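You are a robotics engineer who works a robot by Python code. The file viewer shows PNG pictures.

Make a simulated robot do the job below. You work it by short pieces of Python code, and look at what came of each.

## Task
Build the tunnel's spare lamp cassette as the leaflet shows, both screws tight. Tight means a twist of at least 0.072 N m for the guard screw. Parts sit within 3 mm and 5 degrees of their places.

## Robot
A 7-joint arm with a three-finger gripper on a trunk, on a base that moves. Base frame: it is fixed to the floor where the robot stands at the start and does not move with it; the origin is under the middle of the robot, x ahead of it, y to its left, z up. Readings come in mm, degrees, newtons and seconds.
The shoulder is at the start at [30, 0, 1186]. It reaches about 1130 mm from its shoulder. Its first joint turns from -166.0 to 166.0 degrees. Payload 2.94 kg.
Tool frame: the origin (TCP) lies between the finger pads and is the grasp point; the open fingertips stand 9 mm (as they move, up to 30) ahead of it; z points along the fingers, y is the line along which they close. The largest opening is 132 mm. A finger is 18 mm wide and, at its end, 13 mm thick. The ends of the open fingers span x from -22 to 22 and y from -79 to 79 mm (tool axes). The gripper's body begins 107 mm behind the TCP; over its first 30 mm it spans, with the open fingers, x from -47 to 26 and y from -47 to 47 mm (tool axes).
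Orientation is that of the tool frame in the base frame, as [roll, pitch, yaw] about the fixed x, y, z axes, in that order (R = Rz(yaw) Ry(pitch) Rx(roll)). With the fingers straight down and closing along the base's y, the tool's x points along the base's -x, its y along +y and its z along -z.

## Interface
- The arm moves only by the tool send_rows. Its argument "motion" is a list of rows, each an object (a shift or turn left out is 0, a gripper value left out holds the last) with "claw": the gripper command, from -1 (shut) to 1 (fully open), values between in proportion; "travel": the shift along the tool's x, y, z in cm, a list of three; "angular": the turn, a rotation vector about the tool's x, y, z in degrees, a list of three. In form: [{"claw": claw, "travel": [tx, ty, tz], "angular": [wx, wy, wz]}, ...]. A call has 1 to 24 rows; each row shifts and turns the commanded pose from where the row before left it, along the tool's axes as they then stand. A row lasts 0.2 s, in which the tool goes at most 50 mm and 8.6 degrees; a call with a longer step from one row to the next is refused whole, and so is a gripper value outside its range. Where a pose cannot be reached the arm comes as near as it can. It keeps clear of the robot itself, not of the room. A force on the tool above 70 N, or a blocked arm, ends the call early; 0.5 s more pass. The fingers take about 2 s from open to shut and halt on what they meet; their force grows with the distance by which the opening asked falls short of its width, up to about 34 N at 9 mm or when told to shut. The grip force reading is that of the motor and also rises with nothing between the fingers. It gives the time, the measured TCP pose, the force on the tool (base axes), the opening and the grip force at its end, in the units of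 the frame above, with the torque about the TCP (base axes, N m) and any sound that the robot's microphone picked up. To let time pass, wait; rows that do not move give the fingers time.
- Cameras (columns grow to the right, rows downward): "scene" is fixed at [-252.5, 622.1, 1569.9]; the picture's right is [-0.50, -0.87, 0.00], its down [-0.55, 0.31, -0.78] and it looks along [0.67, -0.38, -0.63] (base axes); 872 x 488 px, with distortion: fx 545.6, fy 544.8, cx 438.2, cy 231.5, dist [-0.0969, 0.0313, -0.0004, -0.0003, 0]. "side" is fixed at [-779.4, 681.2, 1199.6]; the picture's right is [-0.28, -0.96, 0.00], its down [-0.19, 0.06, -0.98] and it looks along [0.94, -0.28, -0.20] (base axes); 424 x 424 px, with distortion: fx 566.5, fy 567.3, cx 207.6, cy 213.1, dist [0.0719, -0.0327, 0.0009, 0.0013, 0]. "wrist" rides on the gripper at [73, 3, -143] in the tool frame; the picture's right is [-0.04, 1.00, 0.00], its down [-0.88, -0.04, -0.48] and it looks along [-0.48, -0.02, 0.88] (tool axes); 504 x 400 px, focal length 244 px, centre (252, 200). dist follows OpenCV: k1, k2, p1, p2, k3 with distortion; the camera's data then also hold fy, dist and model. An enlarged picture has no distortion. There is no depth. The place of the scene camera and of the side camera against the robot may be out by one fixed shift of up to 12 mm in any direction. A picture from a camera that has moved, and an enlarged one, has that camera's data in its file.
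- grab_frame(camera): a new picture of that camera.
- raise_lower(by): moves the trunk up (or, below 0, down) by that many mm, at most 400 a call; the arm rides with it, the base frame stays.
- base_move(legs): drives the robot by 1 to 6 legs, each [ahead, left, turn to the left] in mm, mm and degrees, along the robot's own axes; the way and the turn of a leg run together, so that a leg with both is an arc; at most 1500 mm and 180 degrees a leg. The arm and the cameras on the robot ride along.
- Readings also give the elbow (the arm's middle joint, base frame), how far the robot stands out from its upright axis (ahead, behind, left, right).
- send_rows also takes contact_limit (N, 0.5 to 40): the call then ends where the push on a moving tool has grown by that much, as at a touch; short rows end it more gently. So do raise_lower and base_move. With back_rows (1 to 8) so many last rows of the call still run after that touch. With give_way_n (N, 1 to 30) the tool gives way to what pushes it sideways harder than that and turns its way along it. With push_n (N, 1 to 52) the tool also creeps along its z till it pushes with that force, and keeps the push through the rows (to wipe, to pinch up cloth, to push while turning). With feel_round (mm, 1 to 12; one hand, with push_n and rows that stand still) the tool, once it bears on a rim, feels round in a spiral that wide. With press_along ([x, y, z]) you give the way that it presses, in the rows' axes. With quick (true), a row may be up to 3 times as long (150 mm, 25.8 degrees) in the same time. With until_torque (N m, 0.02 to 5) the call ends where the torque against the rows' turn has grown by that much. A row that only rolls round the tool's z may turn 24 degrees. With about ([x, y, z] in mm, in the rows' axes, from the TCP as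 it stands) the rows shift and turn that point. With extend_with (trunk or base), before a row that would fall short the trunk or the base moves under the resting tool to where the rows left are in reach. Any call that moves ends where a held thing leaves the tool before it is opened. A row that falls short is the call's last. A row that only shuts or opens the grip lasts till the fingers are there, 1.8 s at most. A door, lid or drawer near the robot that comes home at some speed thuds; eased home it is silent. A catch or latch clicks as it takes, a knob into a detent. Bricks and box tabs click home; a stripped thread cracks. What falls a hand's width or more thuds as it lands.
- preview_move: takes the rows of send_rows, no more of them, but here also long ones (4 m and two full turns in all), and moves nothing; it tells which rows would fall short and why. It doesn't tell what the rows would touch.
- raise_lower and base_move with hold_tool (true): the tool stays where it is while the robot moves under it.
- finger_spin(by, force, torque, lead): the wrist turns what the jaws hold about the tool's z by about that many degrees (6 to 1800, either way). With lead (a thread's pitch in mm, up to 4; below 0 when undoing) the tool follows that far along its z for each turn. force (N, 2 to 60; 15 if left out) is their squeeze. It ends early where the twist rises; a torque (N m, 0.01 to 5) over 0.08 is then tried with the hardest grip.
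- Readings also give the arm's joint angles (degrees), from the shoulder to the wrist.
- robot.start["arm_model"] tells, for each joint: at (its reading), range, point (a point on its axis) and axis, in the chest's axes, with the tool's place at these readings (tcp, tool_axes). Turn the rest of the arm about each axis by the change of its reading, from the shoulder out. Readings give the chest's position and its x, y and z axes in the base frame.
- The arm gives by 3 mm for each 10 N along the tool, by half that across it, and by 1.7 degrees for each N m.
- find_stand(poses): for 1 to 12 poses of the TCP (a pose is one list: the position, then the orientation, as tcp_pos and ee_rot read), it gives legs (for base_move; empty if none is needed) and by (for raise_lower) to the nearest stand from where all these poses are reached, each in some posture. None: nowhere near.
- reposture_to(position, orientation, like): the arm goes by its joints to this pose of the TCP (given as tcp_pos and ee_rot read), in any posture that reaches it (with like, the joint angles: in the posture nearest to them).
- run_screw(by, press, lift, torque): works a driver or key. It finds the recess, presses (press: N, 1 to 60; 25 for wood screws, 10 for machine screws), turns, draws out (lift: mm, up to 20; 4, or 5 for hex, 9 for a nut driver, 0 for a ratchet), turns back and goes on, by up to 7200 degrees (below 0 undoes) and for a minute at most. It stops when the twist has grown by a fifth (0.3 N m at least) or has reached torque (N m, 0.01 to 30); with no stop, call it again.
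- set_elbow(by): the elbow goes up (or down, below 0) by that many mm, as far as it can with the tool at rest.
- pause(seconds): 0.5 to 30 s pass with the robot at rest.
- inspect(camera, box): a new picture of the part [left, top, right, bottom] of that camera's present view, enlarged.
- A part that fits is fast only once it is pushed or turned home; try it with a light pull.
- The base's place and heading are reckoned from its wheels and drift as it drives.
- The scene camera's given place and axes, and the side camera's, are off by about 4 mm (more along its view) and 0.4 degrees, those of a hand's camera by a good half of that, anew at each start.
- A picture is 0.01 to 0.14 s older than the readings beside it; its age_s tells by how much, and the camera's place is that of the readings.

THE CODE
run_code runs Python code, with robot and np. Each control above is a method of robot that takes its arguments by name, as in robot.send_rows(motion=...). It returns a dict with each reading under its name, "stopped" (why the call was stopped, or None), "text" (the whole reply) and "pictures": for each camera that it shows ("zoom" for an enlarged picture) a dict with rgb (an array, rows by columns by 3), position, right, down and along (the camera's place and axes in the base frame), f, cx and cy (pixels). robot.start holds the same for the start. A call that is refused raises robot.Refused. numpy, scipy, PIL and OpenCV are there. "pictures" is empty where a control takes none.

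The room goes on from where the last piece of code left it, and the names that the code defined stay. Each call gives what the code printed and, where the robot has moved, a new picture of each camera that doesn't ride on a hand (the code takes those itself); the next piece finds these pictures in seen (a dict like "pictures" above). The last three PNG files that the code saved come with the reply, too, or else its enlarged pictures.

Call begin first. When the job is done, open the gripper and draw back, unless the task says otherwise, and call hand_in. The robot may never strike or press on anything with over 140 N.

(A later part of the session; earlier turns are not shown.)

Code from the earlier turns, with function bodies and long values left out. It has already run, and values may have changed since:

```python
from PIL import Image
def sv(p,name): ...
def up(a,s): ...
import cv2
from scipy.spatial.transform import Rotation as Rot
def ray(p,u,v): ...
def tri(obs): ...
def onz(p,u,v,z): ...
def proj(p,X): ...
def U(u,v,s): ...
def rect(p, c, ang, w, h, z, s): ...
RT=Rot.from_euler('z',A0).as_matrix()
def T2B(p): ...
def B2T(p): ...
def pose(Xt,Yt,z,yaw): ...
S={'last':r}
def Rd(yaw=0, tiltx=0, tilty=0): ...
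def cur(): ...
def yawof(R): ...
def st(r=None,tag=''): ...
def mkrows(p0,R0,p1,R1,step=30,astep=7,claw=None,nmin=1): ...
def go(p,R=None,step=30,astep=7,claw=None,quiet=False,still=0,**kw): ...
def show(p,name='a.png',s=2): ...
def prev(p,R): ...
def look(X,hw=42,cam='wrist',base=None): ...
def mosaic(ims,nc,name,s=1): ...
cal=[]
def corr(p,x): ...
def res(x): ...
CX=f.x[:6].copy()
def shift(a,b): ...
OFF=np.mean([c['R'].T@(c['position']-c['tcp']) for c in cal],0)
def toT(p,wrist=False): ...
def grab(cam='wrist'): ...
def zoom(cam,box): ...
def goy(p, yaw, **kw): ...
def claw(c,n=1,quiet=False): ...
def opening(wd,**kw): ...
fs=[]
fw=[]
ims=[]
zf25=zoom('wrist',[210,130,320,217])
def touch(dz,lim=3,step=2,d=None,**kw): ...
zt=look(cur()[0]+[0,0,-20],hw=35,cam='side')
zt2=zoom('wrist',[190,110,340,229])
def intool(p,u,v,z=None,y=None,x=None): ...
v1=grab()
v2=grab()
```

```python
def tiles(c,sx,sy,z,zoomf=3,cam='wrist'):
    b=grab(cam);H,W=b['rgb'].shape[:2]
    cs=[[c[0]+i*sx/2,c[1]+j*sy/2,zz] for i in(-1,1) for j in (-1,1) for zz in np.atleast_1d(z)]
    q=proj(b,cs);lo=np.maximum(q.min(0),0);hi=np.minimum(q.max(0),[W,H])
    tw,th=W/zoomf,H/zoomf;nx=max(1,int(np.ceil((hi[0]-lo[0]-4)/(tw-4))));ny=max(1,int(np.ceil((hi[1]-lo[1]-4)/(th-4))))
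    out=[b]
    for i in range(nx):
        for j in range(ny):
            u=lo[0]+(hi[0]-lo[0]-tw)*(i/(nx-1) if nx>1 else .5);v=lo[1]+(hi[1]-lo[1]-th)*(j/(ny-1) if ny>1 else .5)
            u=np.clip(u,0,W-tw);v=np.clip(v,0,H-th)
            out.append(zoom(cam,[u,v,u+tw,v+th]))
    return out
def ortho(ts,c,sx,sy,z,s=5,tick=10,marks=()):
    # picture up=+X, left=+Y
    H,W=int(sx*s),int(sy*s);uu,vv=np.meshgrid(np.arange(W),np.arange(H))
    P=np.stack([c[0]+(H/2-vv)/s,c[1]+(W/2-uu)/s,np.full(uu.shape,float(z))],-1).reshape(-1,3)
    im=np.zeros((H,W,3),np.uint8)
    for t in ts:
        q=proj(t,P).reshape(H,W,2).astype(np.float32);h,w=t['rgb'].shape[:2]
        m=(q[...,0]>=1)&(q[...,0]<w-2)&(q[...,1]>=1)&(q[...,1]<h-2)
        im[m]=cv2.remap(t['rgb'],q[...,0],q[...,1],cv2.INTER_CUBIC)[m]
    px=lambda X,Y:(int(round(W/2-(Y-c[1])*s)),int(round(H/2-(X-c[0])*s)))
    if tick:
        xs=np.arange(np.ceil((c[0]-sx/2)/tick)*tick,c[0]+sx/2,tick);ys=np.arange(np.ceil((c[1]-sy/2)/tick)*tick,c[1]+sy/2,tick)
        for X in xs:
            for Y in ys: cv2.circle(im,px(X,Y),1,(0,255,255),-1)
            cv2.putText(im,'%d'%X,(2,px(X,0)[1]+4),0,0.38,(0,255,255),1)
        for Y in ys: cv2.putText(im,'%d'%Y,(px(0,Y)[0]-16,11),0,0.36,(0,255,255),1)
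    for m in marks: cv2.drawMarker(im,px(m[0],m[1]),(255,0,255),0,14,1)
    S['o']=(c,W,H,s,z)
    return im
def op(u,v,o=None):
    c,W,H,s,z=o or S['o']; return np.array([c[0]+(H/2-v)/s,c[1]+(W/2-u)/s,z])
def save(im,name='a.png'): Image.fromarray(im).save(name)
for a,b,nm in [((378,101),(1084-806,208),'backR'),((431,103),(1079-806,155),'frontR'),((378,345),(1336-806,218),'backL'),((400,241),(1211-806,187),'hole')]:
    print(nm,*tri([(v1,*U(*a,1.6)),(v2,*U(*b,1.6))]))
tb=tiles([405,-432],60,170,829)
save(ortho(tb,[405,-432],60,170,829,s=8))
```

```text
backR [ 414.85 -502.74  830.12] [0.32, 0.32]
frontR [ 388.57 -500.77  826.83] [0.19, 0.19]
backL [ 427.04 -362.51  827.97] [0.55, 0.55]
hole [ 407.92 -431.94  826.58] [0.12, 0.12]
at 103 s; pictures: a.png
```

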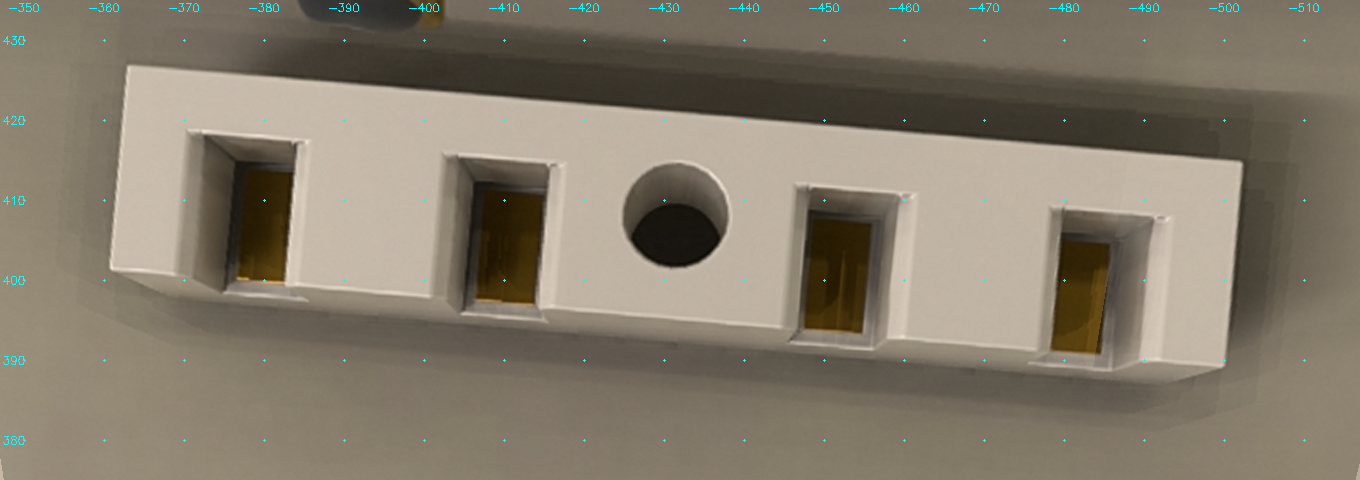

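```python
B1=op(676,215); print(B1)
opening(100,quiet=True)
go([610,-324,915],Rd(0),still=2)
t1=tiles([534,-324],190,90,[800,830]); i1=ortho(t1,[534,-324],190,90,817,s=5)
go([610,-583,915],Rd(0),still=2)
t2=tiles([534,-583],190,90,[800,830]); i2=ortho(t2,[534,-583],190,90,817,s=5)
save(np.hstack([i1,i2]))
go([840,-345,960],Rd(0),still=2)
v1=grab(); show(v1,'b.png',2)
```

```text
[ 408.12 -431.5   829.  ]
 t 106.7 p [ 610.5  -322.08  914.4 ] yaw 0.2 z [  -0.2   -0.3 -100. ] F [ 0.18 -0.41  0.9 ] T [ 0.06 -0.    0.  ] w 100.6 g 0.3 stop None ['mean force: [0.23, 0.6, 0.06]', "joints allow a turn about the tool's z of: [170.0, -170.0]"]
 t 110.0 p [ 606.04 -584.24  916.1 ] yaw -0.1 z [  -0.2    0.7 -100. ] F [-0.06 -0.08  0.8 ] T [-0.01 -0.03  0.04] w 100.6 g 0.1 stop None ['mean force: [0.21, -0.27, -0.12]', "joints allow a turn about the tool's z of: [190.0, -140.0]"]
 t 113.8 p [ 842.4  -345.65  958.6 ] yaw -0.2 z [   0.2    0.5 -100. ] F [-0.41 -0.18 -0.2 ] T [-0.04 -0.02  0.03] w 100.6 g 0.1 stop None ['mean force: [0.07, -0.04, 0.23]', "joints allow a turn about the tool's z of: [170.0, -170.0]"]
at 114 s; pictures: scene, side, a.png, b.png
```

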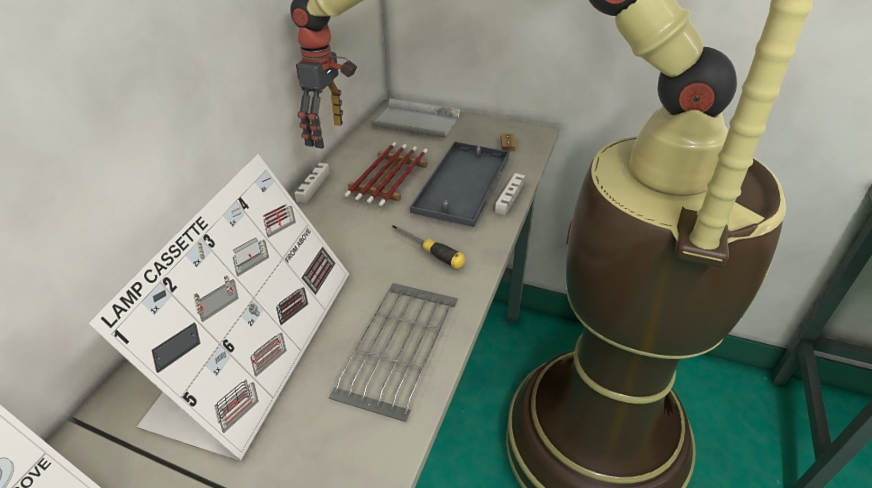

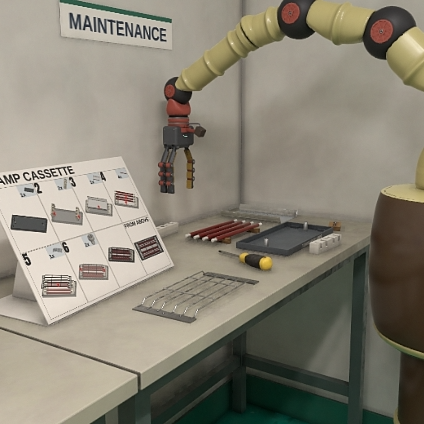

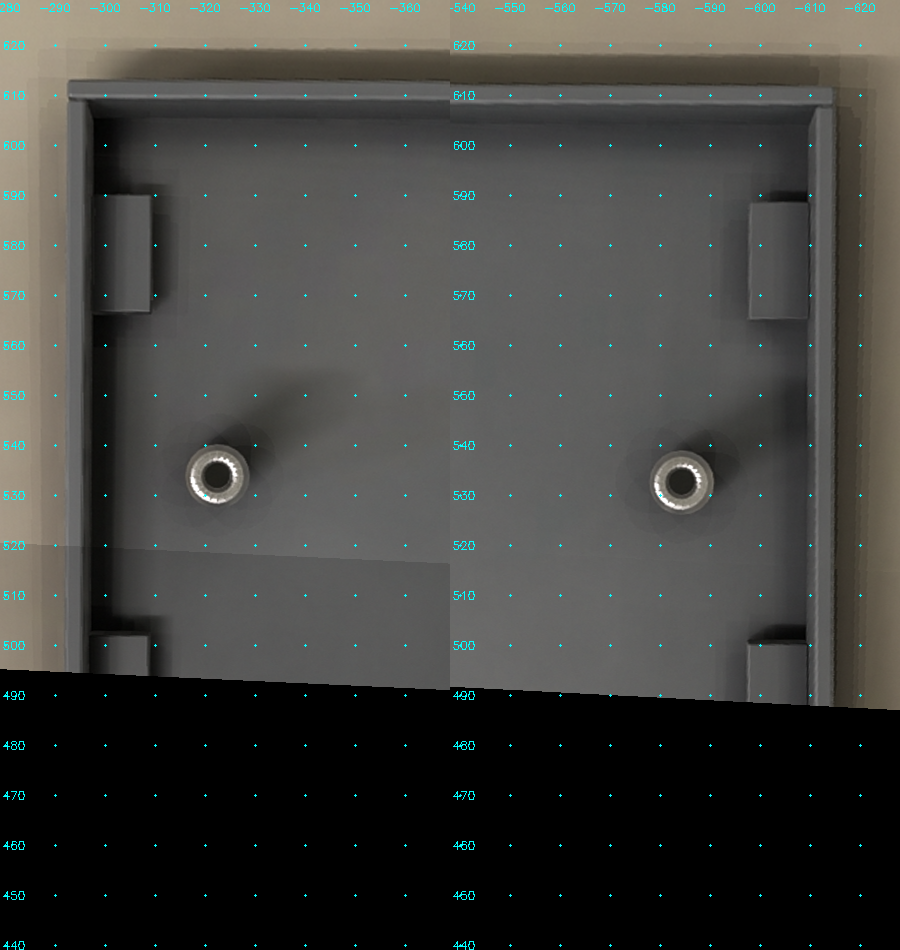

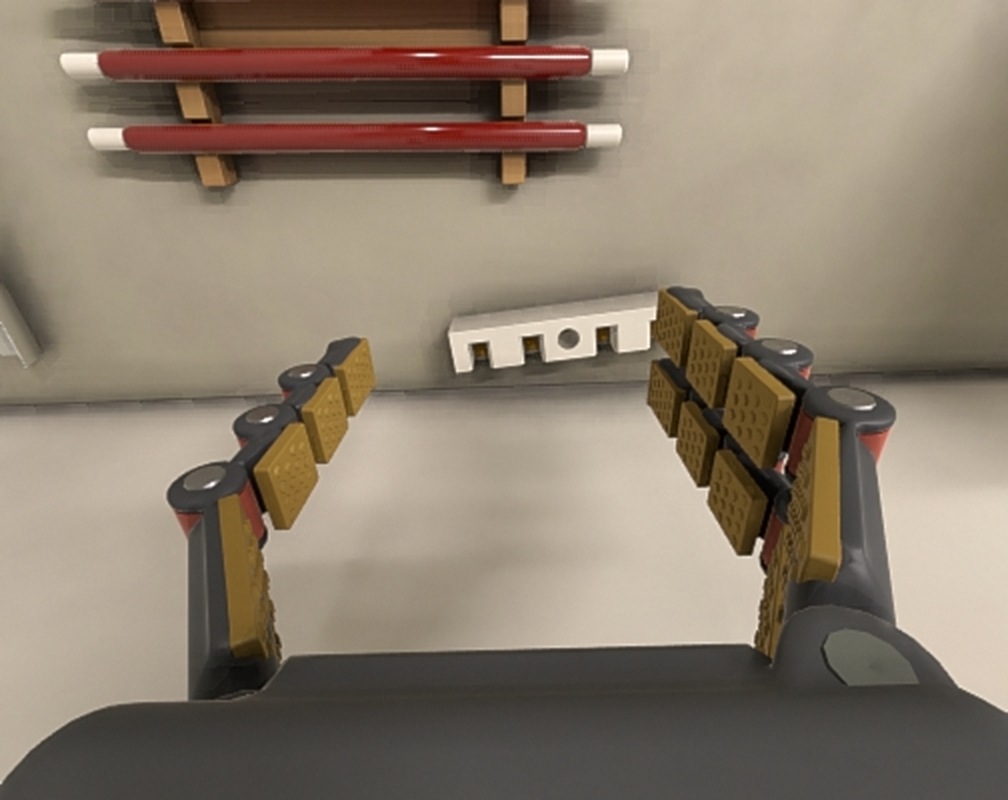

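```python
def meas():
    r=S['last']; return B2T(r['tcp_pos']),RT.T@Rot.from_euler('xyz',r['ee_rot'],degrees=True).as_matrix()
def skew(v): return np.array([[0,-v[2],v[1]],[v[2],0,-v[0]],[-v[1],v[0],0]])
MN=np.diag([.8**2]*3+[np.radians(.3)**2]*3)
def kreset():
    p,R=meas(); S['K']=[p,R,MN.copy()]
def kupd():
    p,R,P=S['K'];pm,Rm=meas()
    y=np.r_[pm-p,Rot.from_matrix(Rm@R.T).as_rotvec()]
    S['inn']=np.r_[y[:3],np.degrees(y[3:])]
    if np.linalg.norm(B2T(S['last']['force'])-S.get('F0',0))>4: return
    if np.abs(y[:3]).max()>4.5 or np.abs(y[3:]).max()>np.radians(2): kreset(); print('filter reset',S['inn']); return
    K=P@np.linalg.inv(P+MN);d=K@y
    S['K']=[p+d[:3],Rot.from_rotvec(d[3:]).as_matrix()@R,(np.eye(6)-K)@P]
def send(rows,**kw):
    r=robot.send_rows(motion=rows,**kw);S['last']=r
    p,R,P=S['K'];p0=p.copy()
    short='short' in r['text'] or any(k in kw for k in('push_n','give_way_n','about'))
    if r['stopped'] or short:
        pm,Rm=meas();turn=any(np.any(x.get('angular',[0])) for x in rows)
        if turn or short: kreset()
        else:
            d=sum(R@np.array(x.get('travel',[0,0,0]),float) for x in rows);n=np.linalg.norm(d)
            if n>1e-6:
                d/=n;P=P.copy();P[:3,:3]+=np.outer(d,d)*1.0;S['K']=[p+d*((pm-p)@d),R,P]
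        S['inn']=np.r_[pm-S['K'][0],0,0,0]
        return r
    ang=0
    for x in rows:
        p=p+R@np.array(x.get('travel',[0,0,0]),float)*10;a=np.array(x.get('angular',[0,0,0]),float);ang+=np.linalg.norm(a)
        R=R@Rot.from_rotvec(a,degrees=True).as_matrix()
    F=np.eye(6);F[:3,3:]=-skew(p-p0);L=np.linalg.norm(p-p0)+2*ang
    P=F@P@F.T+np.diag([.1**2+(.002*L)**2]*3+[np.radians(.02+.0003*L)**2]*3)
    S['K']=[p,R,P];kupd()
    return r
def cur(): return S['K'][0].copy(),S['K'][1].copy()
def st(r=None,tag=''):
    if r is not None: S['last']=r
    r=S['last'];p,R=cur();pm,Rm=meas()
    extra=[l for l in r['text'].split('\n') if not any(l.startswith(k) for k in ('t:','tcp_pos','ee_rot','force:','wrist_torque','gripper_width','grasp_force','joint angles','elbow','trunk travel','robot x','stands out','chest','joints allow','mean force'))]
    F=B2T(r['mean force']) if 'mean force' in r else B2T(r['force'])
    print(tag,'cmd',p,'yaw %.2f'%yawof(R),'| meas-cmd',pm-p,np.degrees(Rot.from_matrix(Rm@R.T).as_rotvec()),'| F',F,'T',B2T(r['wrist_torque']),'w',r['gripper_width'],'g',r['grasp_force'],extra)
def go(p,R=None,step=30,astep=7,claw=None,quiet=False,still=2,**kw):
    p0,R0=cur()
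    if R is None: R=R0
    rows=mkrows(p0,R0,p,R,step,astep,claw)+[{}]*still
    for i in range(0,len(rows),24):
        r=send(rows[i:i+24],**kw)
        if r['stopped'] or 'short' in r['text']: break
    if not quiet or r['stopped'] or 'short' in r['text']: st()
    return r
def rel(d,**kw): return go(cur()[0]+np.array(d,float),**kw)
def claw(c,n=1,quiet=False):
    r=send([{'claw':float(c)}]+[{}]*n)
    if not quiet: st()
    return r
def touch(dz,lim=3,step=2,d=None,**kw):
    p,R=cur(); d=np.array([0,0,-1.]) if d is None else np.array(d,float)
    n=int(np.ceil(dz/step)); tr=[float(x) for x in R.T@d*dz/n/10]
    while n>0:
        k=min(n,24); r=send([{'travel':tr}]*k,contact_limit=lim,**kw); n-=k
        if r['stopped']: break
    st(); return r
def wait(n=3): r=send([{}]*n); st(); return r
def toT(p,wrist=False):
    q=dict(p)
    for k in('position','right','down','along'): q[k]=B2T(p[k])
    q['tcp'],q['R']=meas(); q['w']=S['last']['gripper_width']; q['cmd']=cur()
    if wrist:
        t=(q['tcp']+q['position']-q['R']@OFF)/2
        if np.linalg.norm(t-q['cmd'][0])<2.5: t=0.6*t+0.4*q['cmd'][0]
        q['tcp']=t
        q['position']=q['tcp']+q['R']@OFF
        q=corr(q,CX)
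    return q
kreset()
tb2=tiles([870,-330],90,190,[800,829]); save(ortho(tb2,[870,-330],90,190,829,s=6),'b.png')
print('wall',onz(v1,*U(10,407,2),800),onz(v1,*U(1000,370,2),800))
goy([600,-430,960],40)
goy([408.1,-431.5,900],85.08)
opening(50)
t=tiles([408,-431.5],80,170,829); save(ortho(t,[408,-431.5],80,170,829,s=7,marks=[B1]))
```

```text
wall [ 920.28 -702.17  800.  ] [929.29 -15.97 800.  ]
 cmd [ 600.57 -429.98  959.47] yaw 40.12 | meas-cmd [ 0.26  0.23 -0.07] [-0.15 -0.1   0.18] | F [-0.18 -0.19  0.05] T [-0.04  0.    0.01] w 100.6 g 0.0 []
 cmd [ 408.31 -433.67  900.55] yaw 85.25 | meas-cmd [ 0.16 -0.98  0.15] [-0.07  0.13 -0.15] | F [-0.56 -0.21 -0.12] T [-0.03 -0.   -0.02] w 100.6 g 0.0 []
 cmd [ 408.26 -434.19  900.7 ] yaw 85.25 | meas-cmd [-0.11 -0.84  0.3 ] [ 0.09 -0.16 -0.15] | F [ 0.07 -0.29 -0.15] T [-0.01 -0.   -0.02] w 49.8 g 0.0 []
at 120 s; pictures: scene, side, b.png, a.png
```

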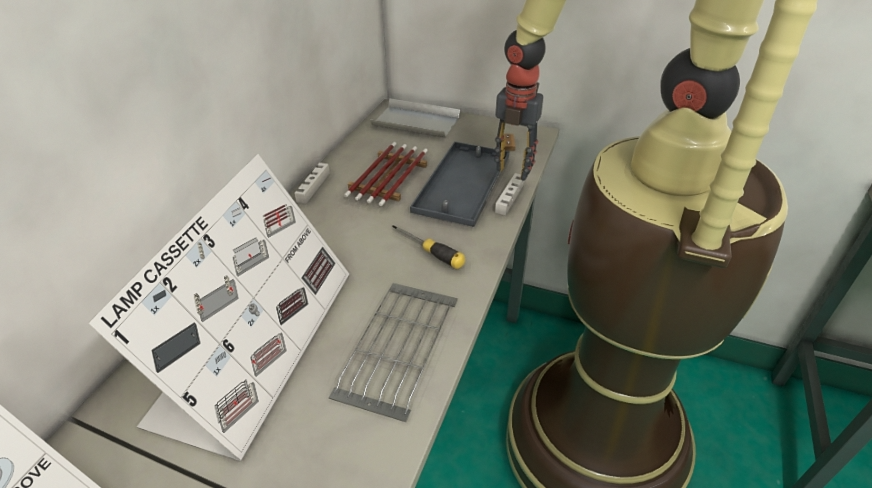

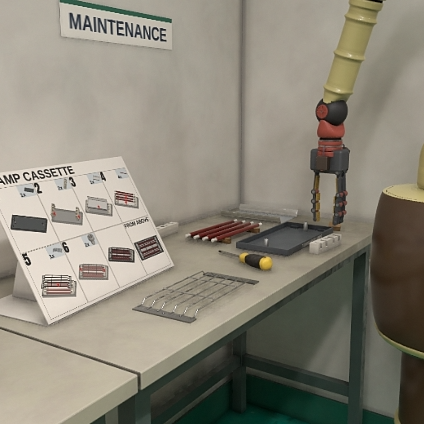

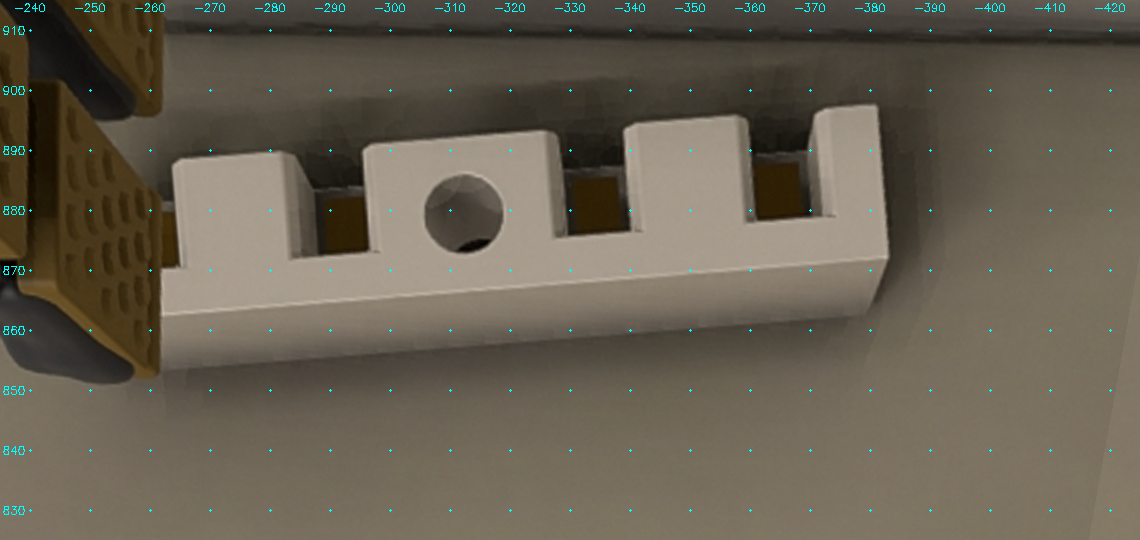

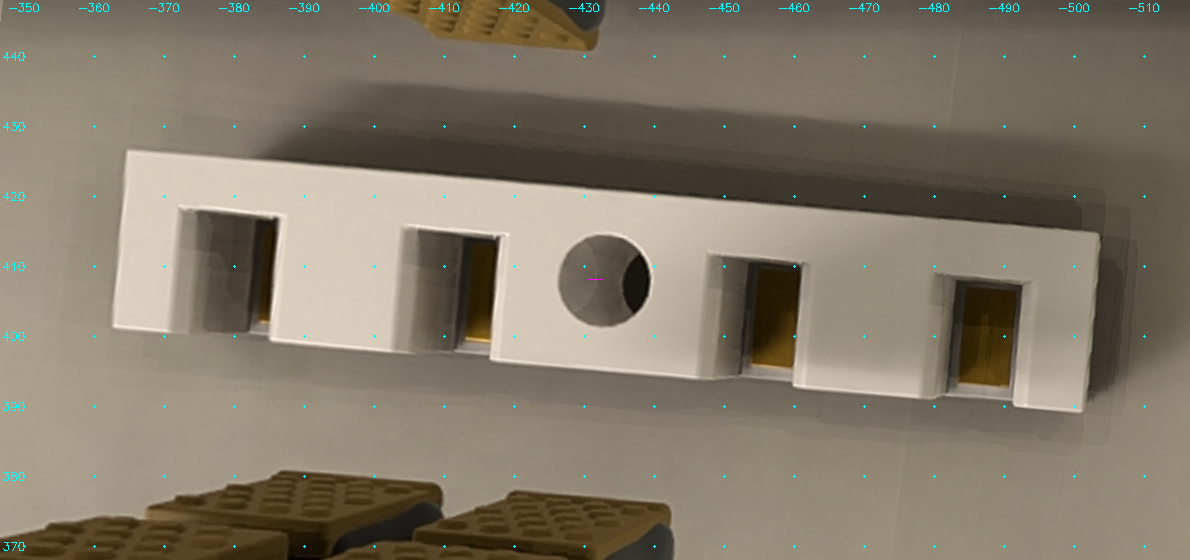

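```python
go([408.1,-432.3,865],Rd(85.1))
go([408.1,-432.3,846.8],Rd(85.1),contact_limit=5)
claw(-1,n=3)
zg=zoom('wrist',[150,0,350,159]); 
rel([0,0,10],step=5)
rel([0,0,50])
w=grab(); show(w,'a.png',2)
show(look(cur()[0]+[0,0,-30],hw=35,cam='side'),'b.png',2)
```

```text
cmd [ 408.14 -432.27  865.07] yaw 85.10 | meas-cmd [0.05 0.08 0.23] [-0.01 -0.17  0.  ] | F [ 0.28 -0.37 -0.38] T [ 0.01 -0.01  0.06] w 49.8 g 0.1 []
 cmd [ 408.16 -432.66  846.86] yaw 85.11 | meas-cmd [ 0.16 -1.08  0.24] [ 0.02 -0.08 -0.01] | F [ 0.52 -0.   -0.22] T [-0.03 -0.   -0.01] w 49.8 g 0.0 []
 cmd [ 408.69 -432.4   846.8 ] yaw 85.10 | meas-cmd [ 2.13  1.   -0.2 ] [ 0.02  0.13 -0.  ] | F [0.01 0.04 0.11] T [ 0.02 -0.01  0.  ] w 25.7 g 34.5 []
 cmd [ 408.72 -432.4   857.04] yaw 85.10 | meas-cmd [ 0.2  -0.01  1.06] [ 0.01  0.11 -0.  ] | F [ 0.16 -0.21 -1.55] T [0.01 0.   0.  ] w 25.7 g 33.9 []
 cmd [ 408.72 -432.4   906.9 ] yaw 85.10 | meas-cmd [ 0.22 -0.3   0.  ] [ 0.01  0.11 -0.  ] | F [-0.    0.11  0.99] T [ 0.   -0.01 -0.01] w 0.0 g 26.7 ['stopped in row 4: the held thing left the tool; the commanded pose is now the measured one']
at 127 s; pictures: scene, side, a.png, b.png
```

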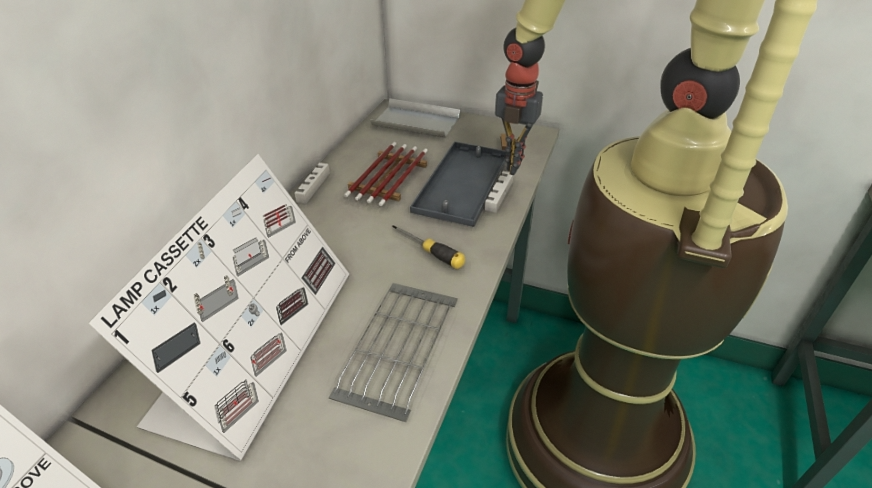

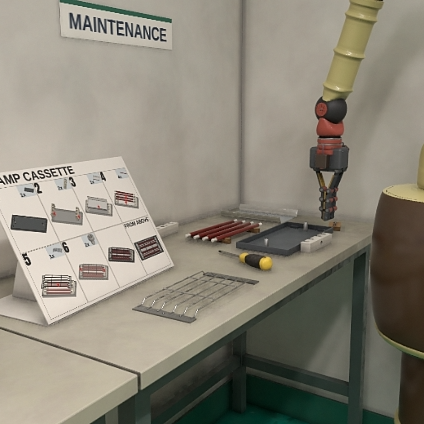

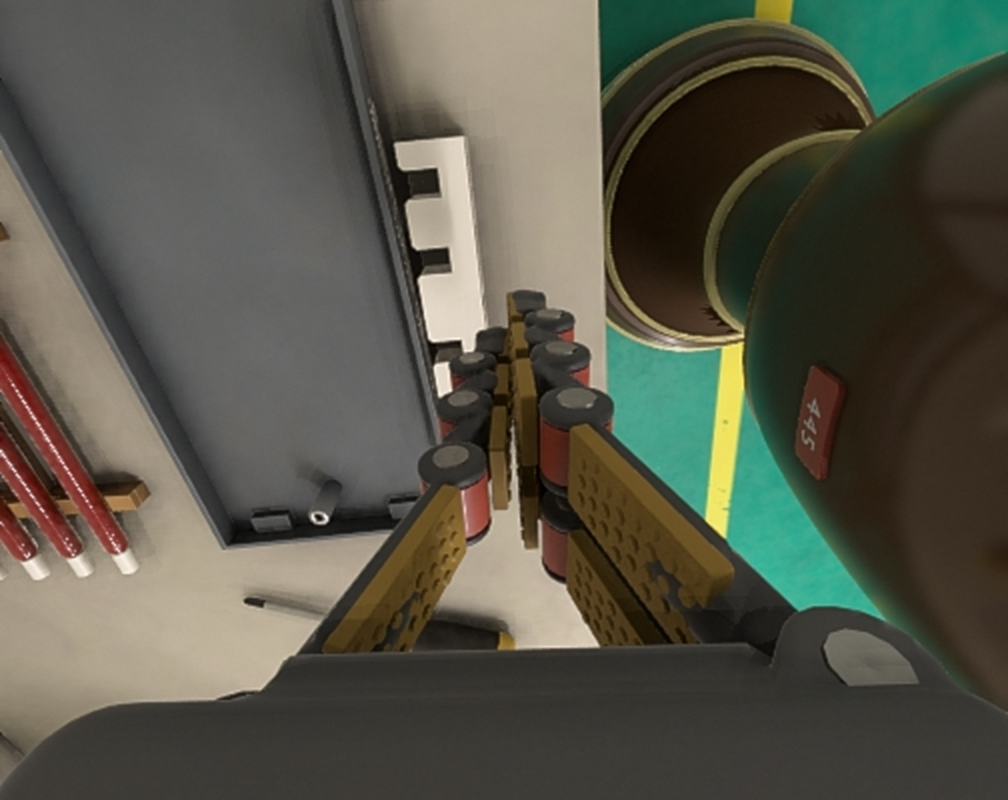

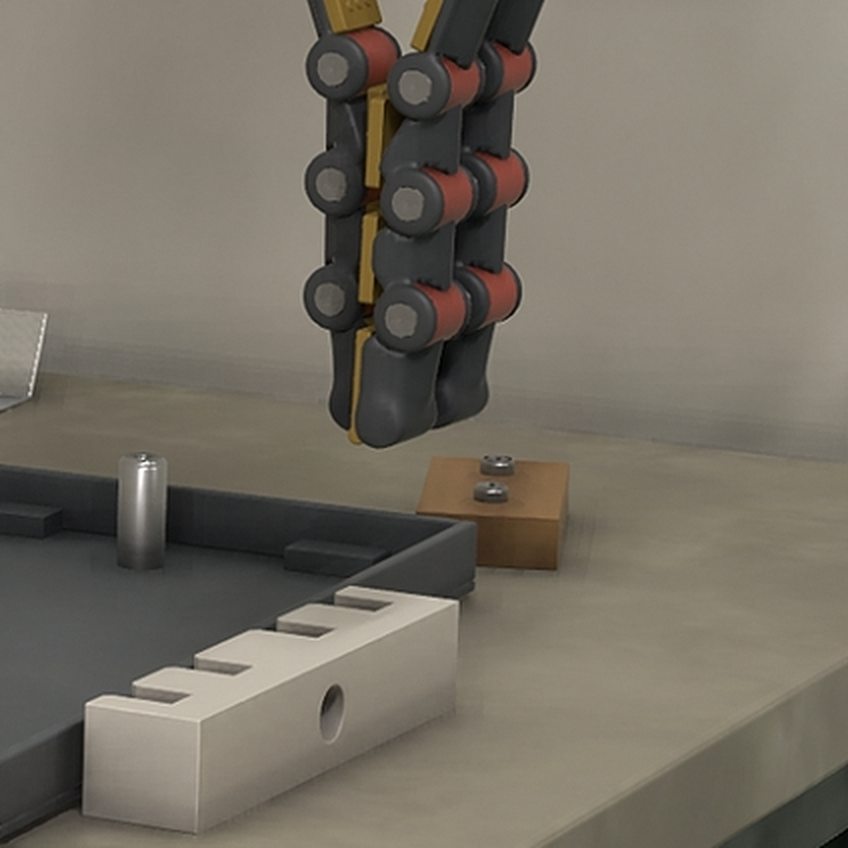

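```python
print(S['last']['text'])
show(zg,'a.png',2)
opening(60,quiet=True)
go([440,-420,900],Rd(88))
t=tiles([440,-432],100,190,[800,826]); save(ortho(t,[440,-432],100,190,826,s=7),'b.png')
z=look([440,-432,815],hw=72,cam='scene'); show(z,'c.png',1.5)
```

```text
t: 126.7
tcp_pos: [591.4, -68.6, 906.9]
ee_rot: [179.9, 0.0, -54.9]
force: [0.8, 0.7, -0.5]
mean force: [-0.07, 0.08, 0.99]
wrist_torque: [0.01, -0.01, -0.01]
gripper_width: 0.0
grasp_force: 26.7
joint angles: [15.8, -3.7, 45.3, 118.7, 0.1, 19.6, -101.3]
elbow: [425.9, -145.6, 1551.3]
joints allow a turn about the tool's z of: [270.0, -70.0]
trunk travel left (down, up): [-253.0, 287.0]
robot x, y, heading: [248.3, -228.0, 39.7]
stands out: [423.0, 285.0, 274.0, 270.0]
chest position: [255.2, -224.4, 1187.4]
chest axes: [[0.7693, 0.6388, -0.003], [-0.6388, 0.7694, -0.0002], [0.0021, 0.0021, 1.0]]
stopped in row 4: the held thing left the tool; the commanded pose is now the measured one
 cmd [ 439.87 -419.84  900.2 ] yaw 88.02 | meas-cmd [-0.68  0.8   0.3 ] [-0.01 -0.09  0.08] | F [ 0.5   0.34 -0.09] T [-0.02  0.01 -0.02] w 60.3 g 0.1 []
at 129 s; pictures: scene, side, a.png, b.png, c.png
```

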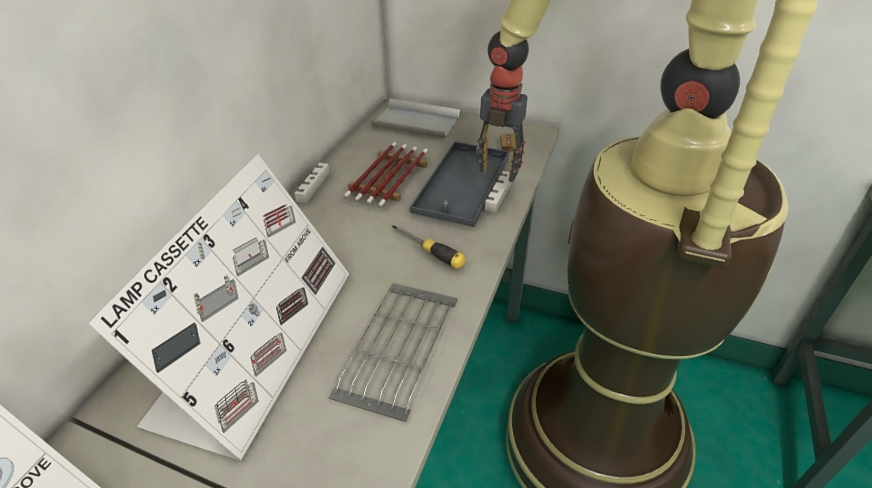

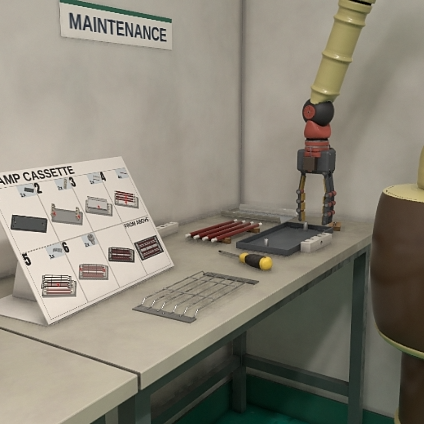

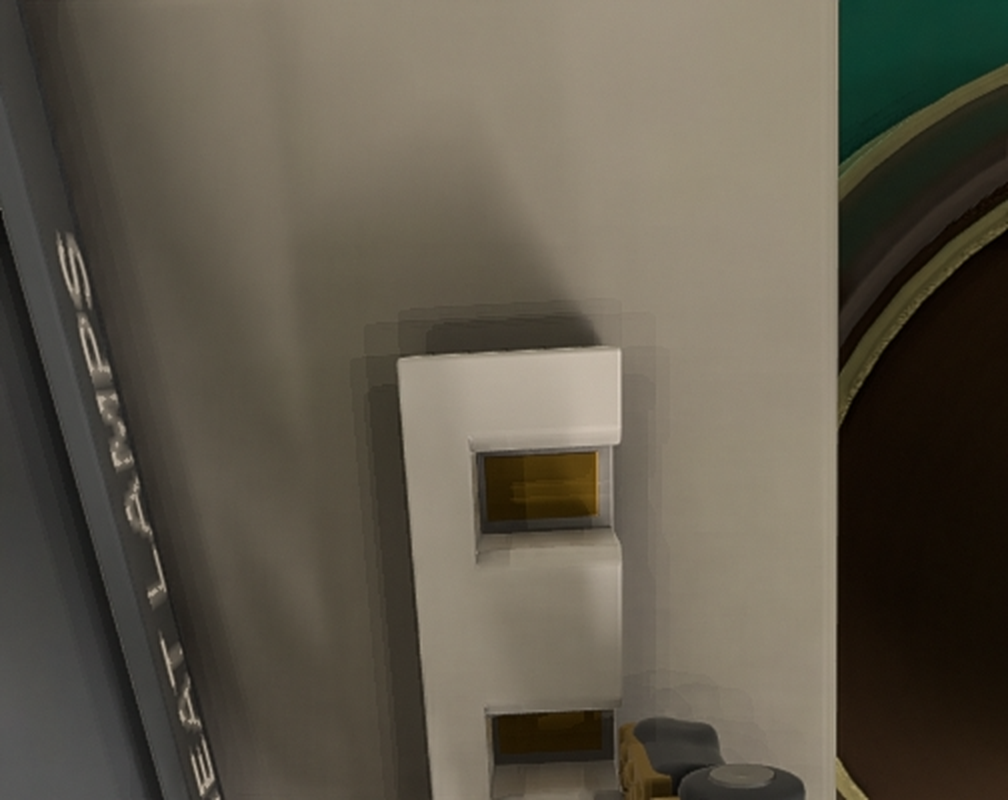

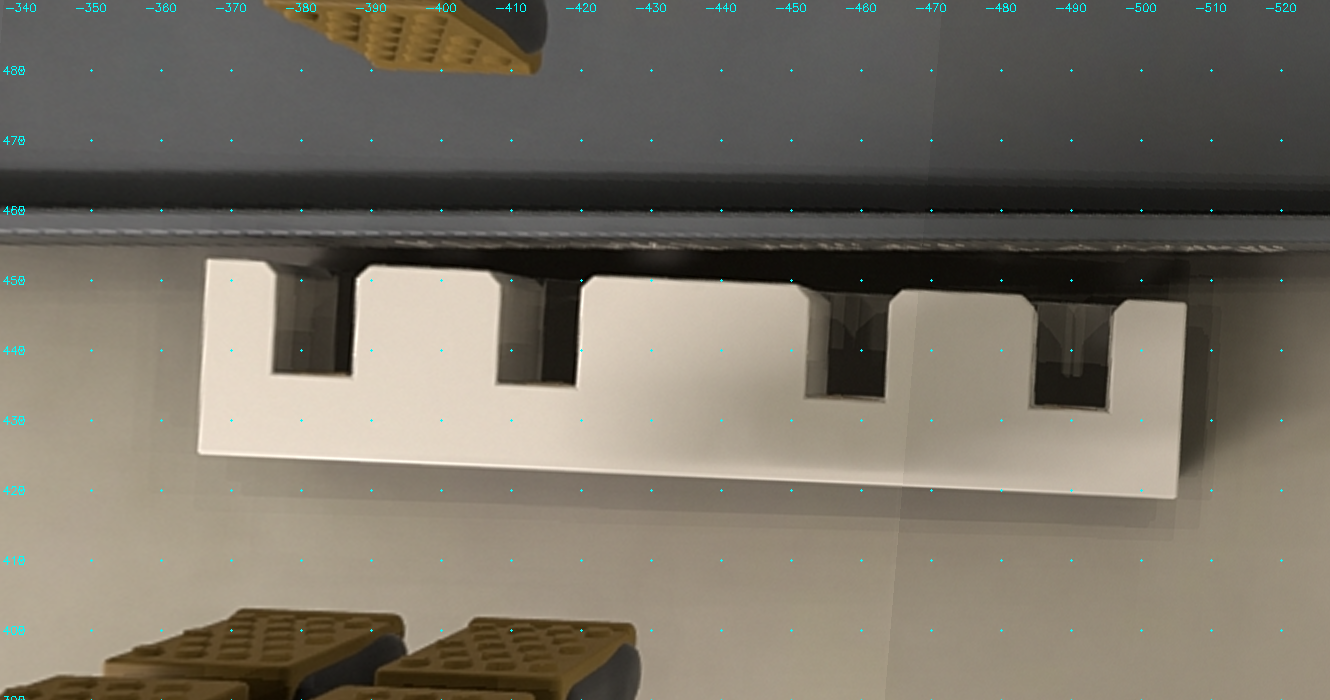

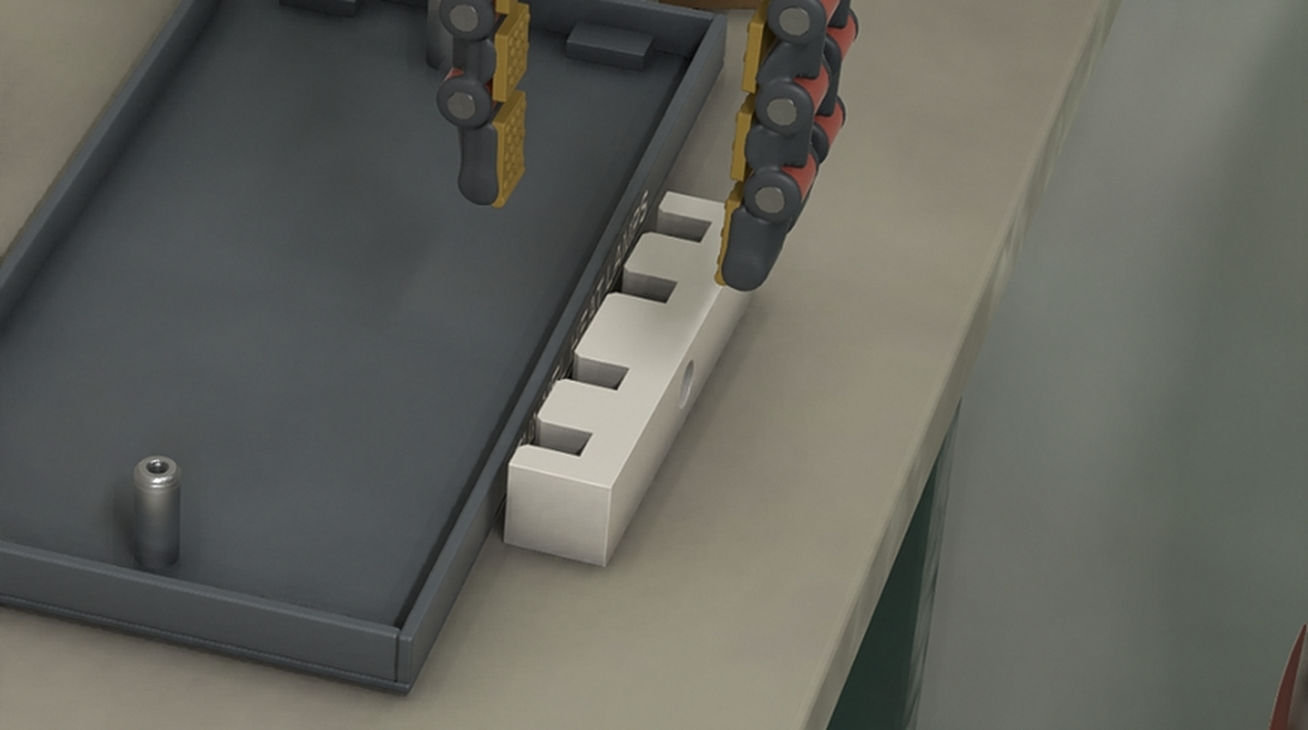

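```python
opening(46,quiet=True)
goy([440,-436,910],0,quiet=True)
yb=-92.64; goy([433,-436,900],yb)
Rb=Rd(yb); ey=Rb[:,1]; print(ey)
piv=np.array([421.9,-435.2,800.])
def tcp_for(a,zt): return piv+ey*(a-23)+[0,0,zt+30]
go(tcp_for(33,35),Rb); go(tcp_for(33,20),Rb,contact_limit=3)
ims=[look(piv+[10,0,20],hw=35,cam='side')]
go(tcp_for(28,20),Rb,contact_limit=4)
ims.append(look(piv+[10,0,20],hw=35,cam='side'))
r0=np.hypot(28,21);t0=np.arctan2(21,28)
for dth in (6,12):
    th=t0+np.radians(dth); go(tcp_for(r0*np.cos(th),r0*np.sin(th)-1),Rb,contact_limit=4); ims.append(look(piv+[10,0,20],hw=35,cam='side'))
mosaic(ims,4,'a.png')
```

```text
cmd [ 432.82 -436.01  900.  ] yaw -92.65 | meas-cmd [-0.31 -0.02 -0.  ] [ 0.01  0.25 -0.05] | F [-0.51 -0.11  0.23] T [ 0.02 -0.01 -0.01] w 46.0 g 0.0 []
[ 1.   -0.05  0.  ]
 cmd [ 431.81 -435.34  864.4 ] yaw -92.63 | meas-cmd [-0.21  0.87 -1.5 ] [-0.18  0.01  0.03] | F [ 0.08 -0.05 -0.42] T [ 0.01  0.   -0.03] w 46.0 g 0.0 []
 cmd [ 431.89 -435.73  850.02] yaw -92.63 | meas-cmd [-0.03 -0.15  0.08] [-0.17 -0.08  0.03] | F [-0.01  0.2   0.1 ] T [ 0.01 -0.03  0.02] w 46.0 g 0.1 []
 cmd [ 427.07 -435.33  849.68] yaw -92.64 | meas-cmd [ 0.67  0.45 -1.28] [-0.18 -0.07  0.04] | F [-0.14 -0.05  1.38] T [ 0.03 -0.01  0.  ] w 45.9 g 0.0 []
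 cmd [ 424.52 -435.54  853.04] yaw -92.63 | meas-cmd [-0.13 -0.98  1.06] [-0.17 -0.08  0.03] | F [-0.07 -0.06  0.07] T [-0.03 -0.01  0.  ] w 46.4 g 0.4 []
 cmd [ 421.89 -435.16  855.37] yaw -92.64 | meas-cmd [-0.19  0.25  0.03] [-0.18 -0.08  0.04] | F [-0.33  0.23  0.34] T [ 0.02  0.01 -0.05] w 46.4 g 0.1 []
at 141 s; pictures: scene, side, a.png
```

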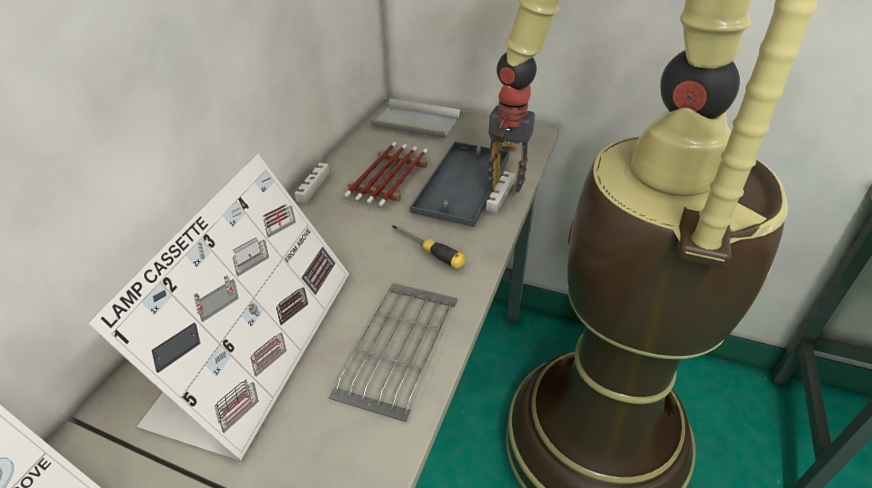

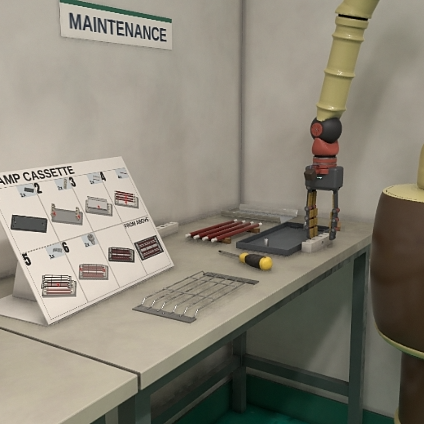

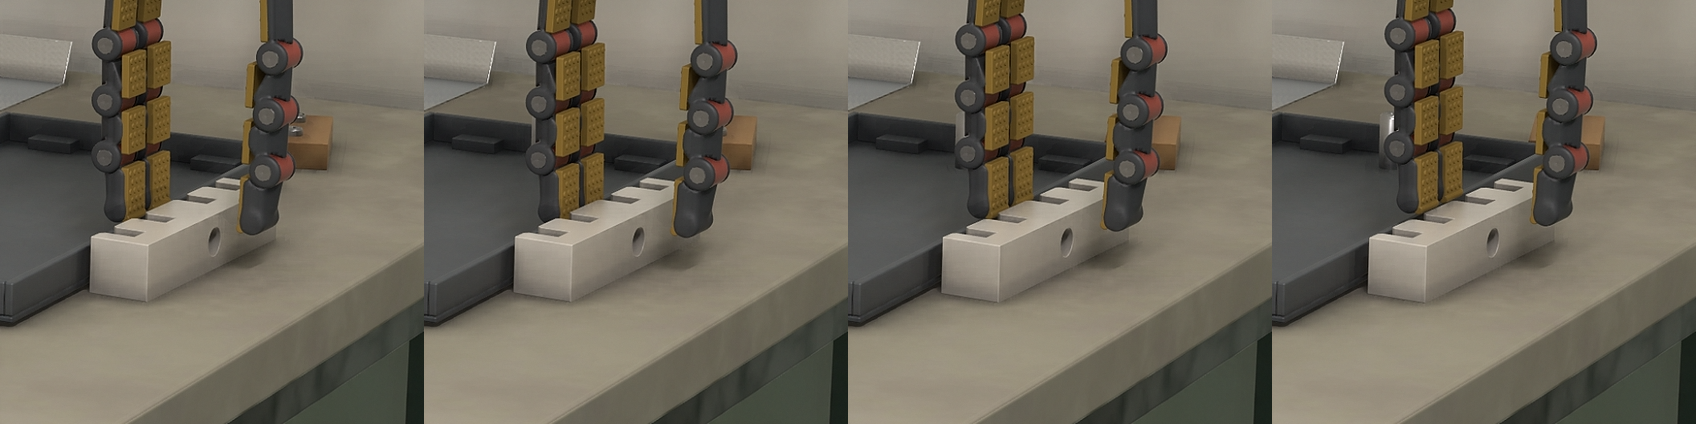

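```python
go(tcp_for(29,28),Rb,quiet=True); go(tcp_for(29,20.5),Rb,contact_limit=3)
go(tcp_for(16,20.5),Rb,contact_limit=4)
go(tcp_for(18,20.5),Rb,quiet=True)
go(tcp_for(18,12),Rb,contact_limit=3)
go(tcp_for(2,12),Rb,contact_limit=4)
go(tcp_for(10,12),Rb,quiet=True)
rel([0,0,45])
t=tiles([415,-432],100,190,[800,826]); save(ortho(t,[415,-432],100,190,826,s=7),'b.png')
```

```text
cmd [ 428.01 -435.54  850.51] yaw -92.64 | meas-cmd [ 0.73 -0.33  0.09] [-0.18  0.01  0.04] | F [ 0.29  0.14 -0.11] T [-0.   -0.05 -0.01] w 46.4 g 0.0 []
 cmd [ 414.97 -434.78  850.49] yaw -92.63 | meas-cmd [ 0.42  0.59 -0.09] [0.28 0.17 0.13] | F [-0.01 -0.06  0.1 ] T [ 0.   -0.03  0.  ] w 46.4 g 0.0 []
 cmd [ 417.13 -434.88  841.83] yaw -92.63 | meas-cmd [ 1.54  0.55 -1.13] [0.28 0.18 0.13] | F [-0.08 -0.23 -0.02] T [0.   0.   0.01] w 46.4 g 0.1 []
 cmd [ 401.04 -434.14  841.98] yaw -92.63 | meas-cmd [ 0.81  0.61 -0.18] [0.28 0.17 0.13] | F [ 0.4  -0.31  0.22] T [0.01 0.02 0.06] w 46.4 g 0.1 []
 cmd [ 409.13 -434.06  886.93] yaw -92.63 | meas-cmd [ 1.34  1.78 -0.03] [ 0.16 -0.13  0.03] | F [0.17 0.19 0.87] T [0.01 0.04 0.02] w 46.4 g 0.0 []
at 150 s; pictures: scene, side, b.png
```

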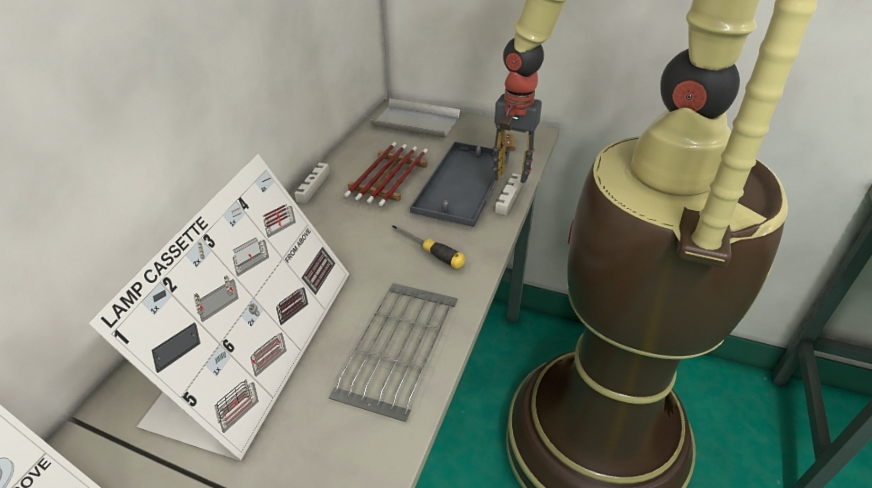

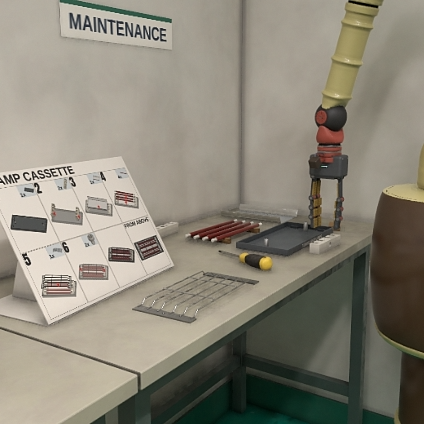

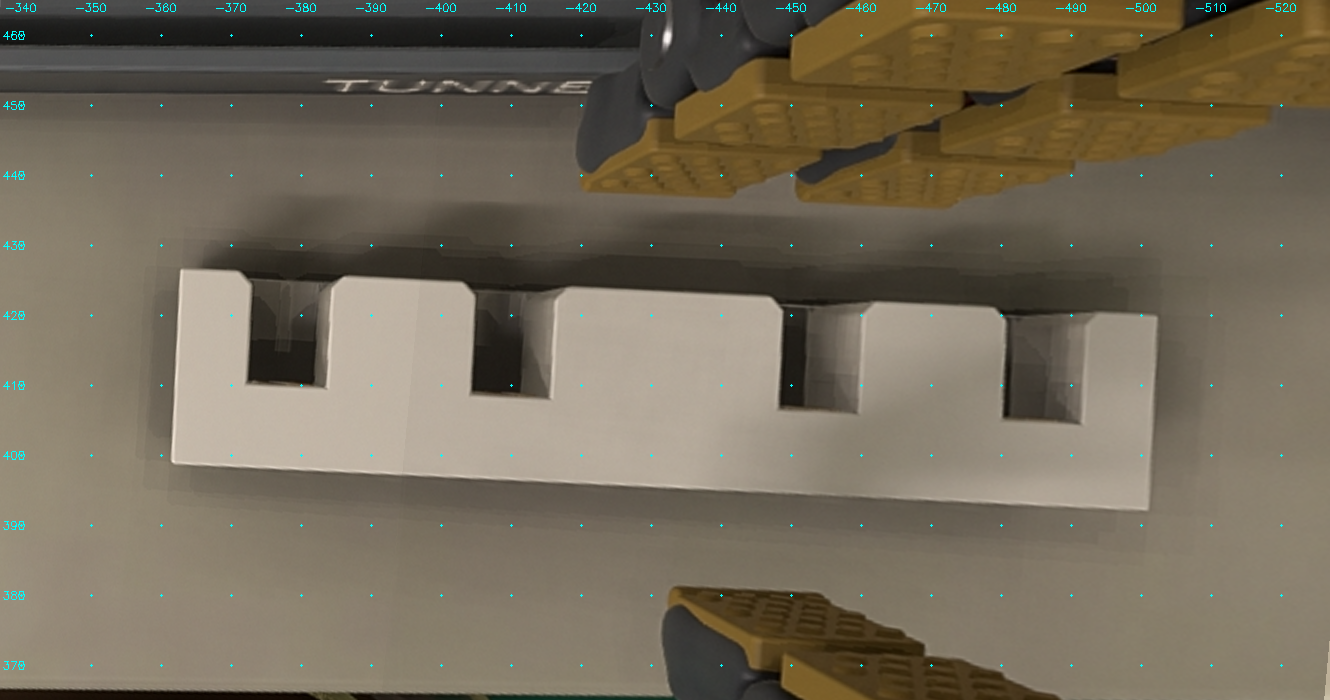

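```python
C=np.array([409.3,-433.0,800.]); Rb=Rd(-92.7)
go(C+[0,0,60],Rb,quiet=True); go(C+[0,0,33],Rb,contact_limit=4)
opening(22,n=3)
ims=[look(C+[0,0,20],hw=30,cam='side')]; ws=[zoom('wrist',[190,0,340,119])]
rel([0,0,3.5],step=2)
for i in range(3):
    ims.append(look(C+[0,0,20],hw=30,cam='side')); ws.append(zoom('wrist',[190,0,340,119]))
    wait(8)
mosaic(ims,4,'a.png'); mosaic(ws,4,'b.png',0.85)
```

```text
cmd [ 409.3  -432.75  833.05] yaw -92.69 | meas-cmd [0.   1.57 0.35] [ 0.17 -0.1   0.09] | F [-0.18 -0.12  0.15] T [0.01 0.   0.  ] w 46.4 g 0.0 []
 cmd [ 409.29 -432.43  833.14] yaw -92.69 | meas-cmd [-0.06  2.1   0.56] [ 0.15 -0.    0.09] | F [0.16 0.01 0.68] T [-0.09 -0.   -0.07] w 28.2 g 20.8 []
 cmd [ 409.21 -432.57  836.52] yaw -92.68 | meas-cmd [-0.61 -1.01 -0.82] [0.05 0.   0.08] | F [-0.03  0.13 -2.11] T [ 0.01  0.02 -0.02] w 28.2 g 20.3 []
 cmd [ 409.14 -432.69  836.4 ] yaw -92.67 | meas-cmd [-0.48 -0.81 -0.8 ] [0.05 0.   0.07] | F [ 0.04 -0.14 -1.98] T [-0.   -0.04  0.  ] w 28.2 g 20.0 []
 cmd [ 409.08 -432.79  836.3 ] yaw -92.67 | meas-cmd [-0.42 -0.71 -0.7 ] [0.04 0.   0.07] | F [-0.03 -0.14 -2.01] T [-0.03 -0.   -0.02] w 28.2 g 20.3 []
 cmd [ 409.03 -432.88  836.22] yaw -92.66 | meas-cmd [-0.37 -0.63 -0.62] [0.04 0.   0.06] | F [-0.03  0.06 -1.7 ] T [ 0.04 -0.03  0.  ] w 28.2 g 20.1 []
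at 161 s; pictures: scene, side, a.png, b.png
```

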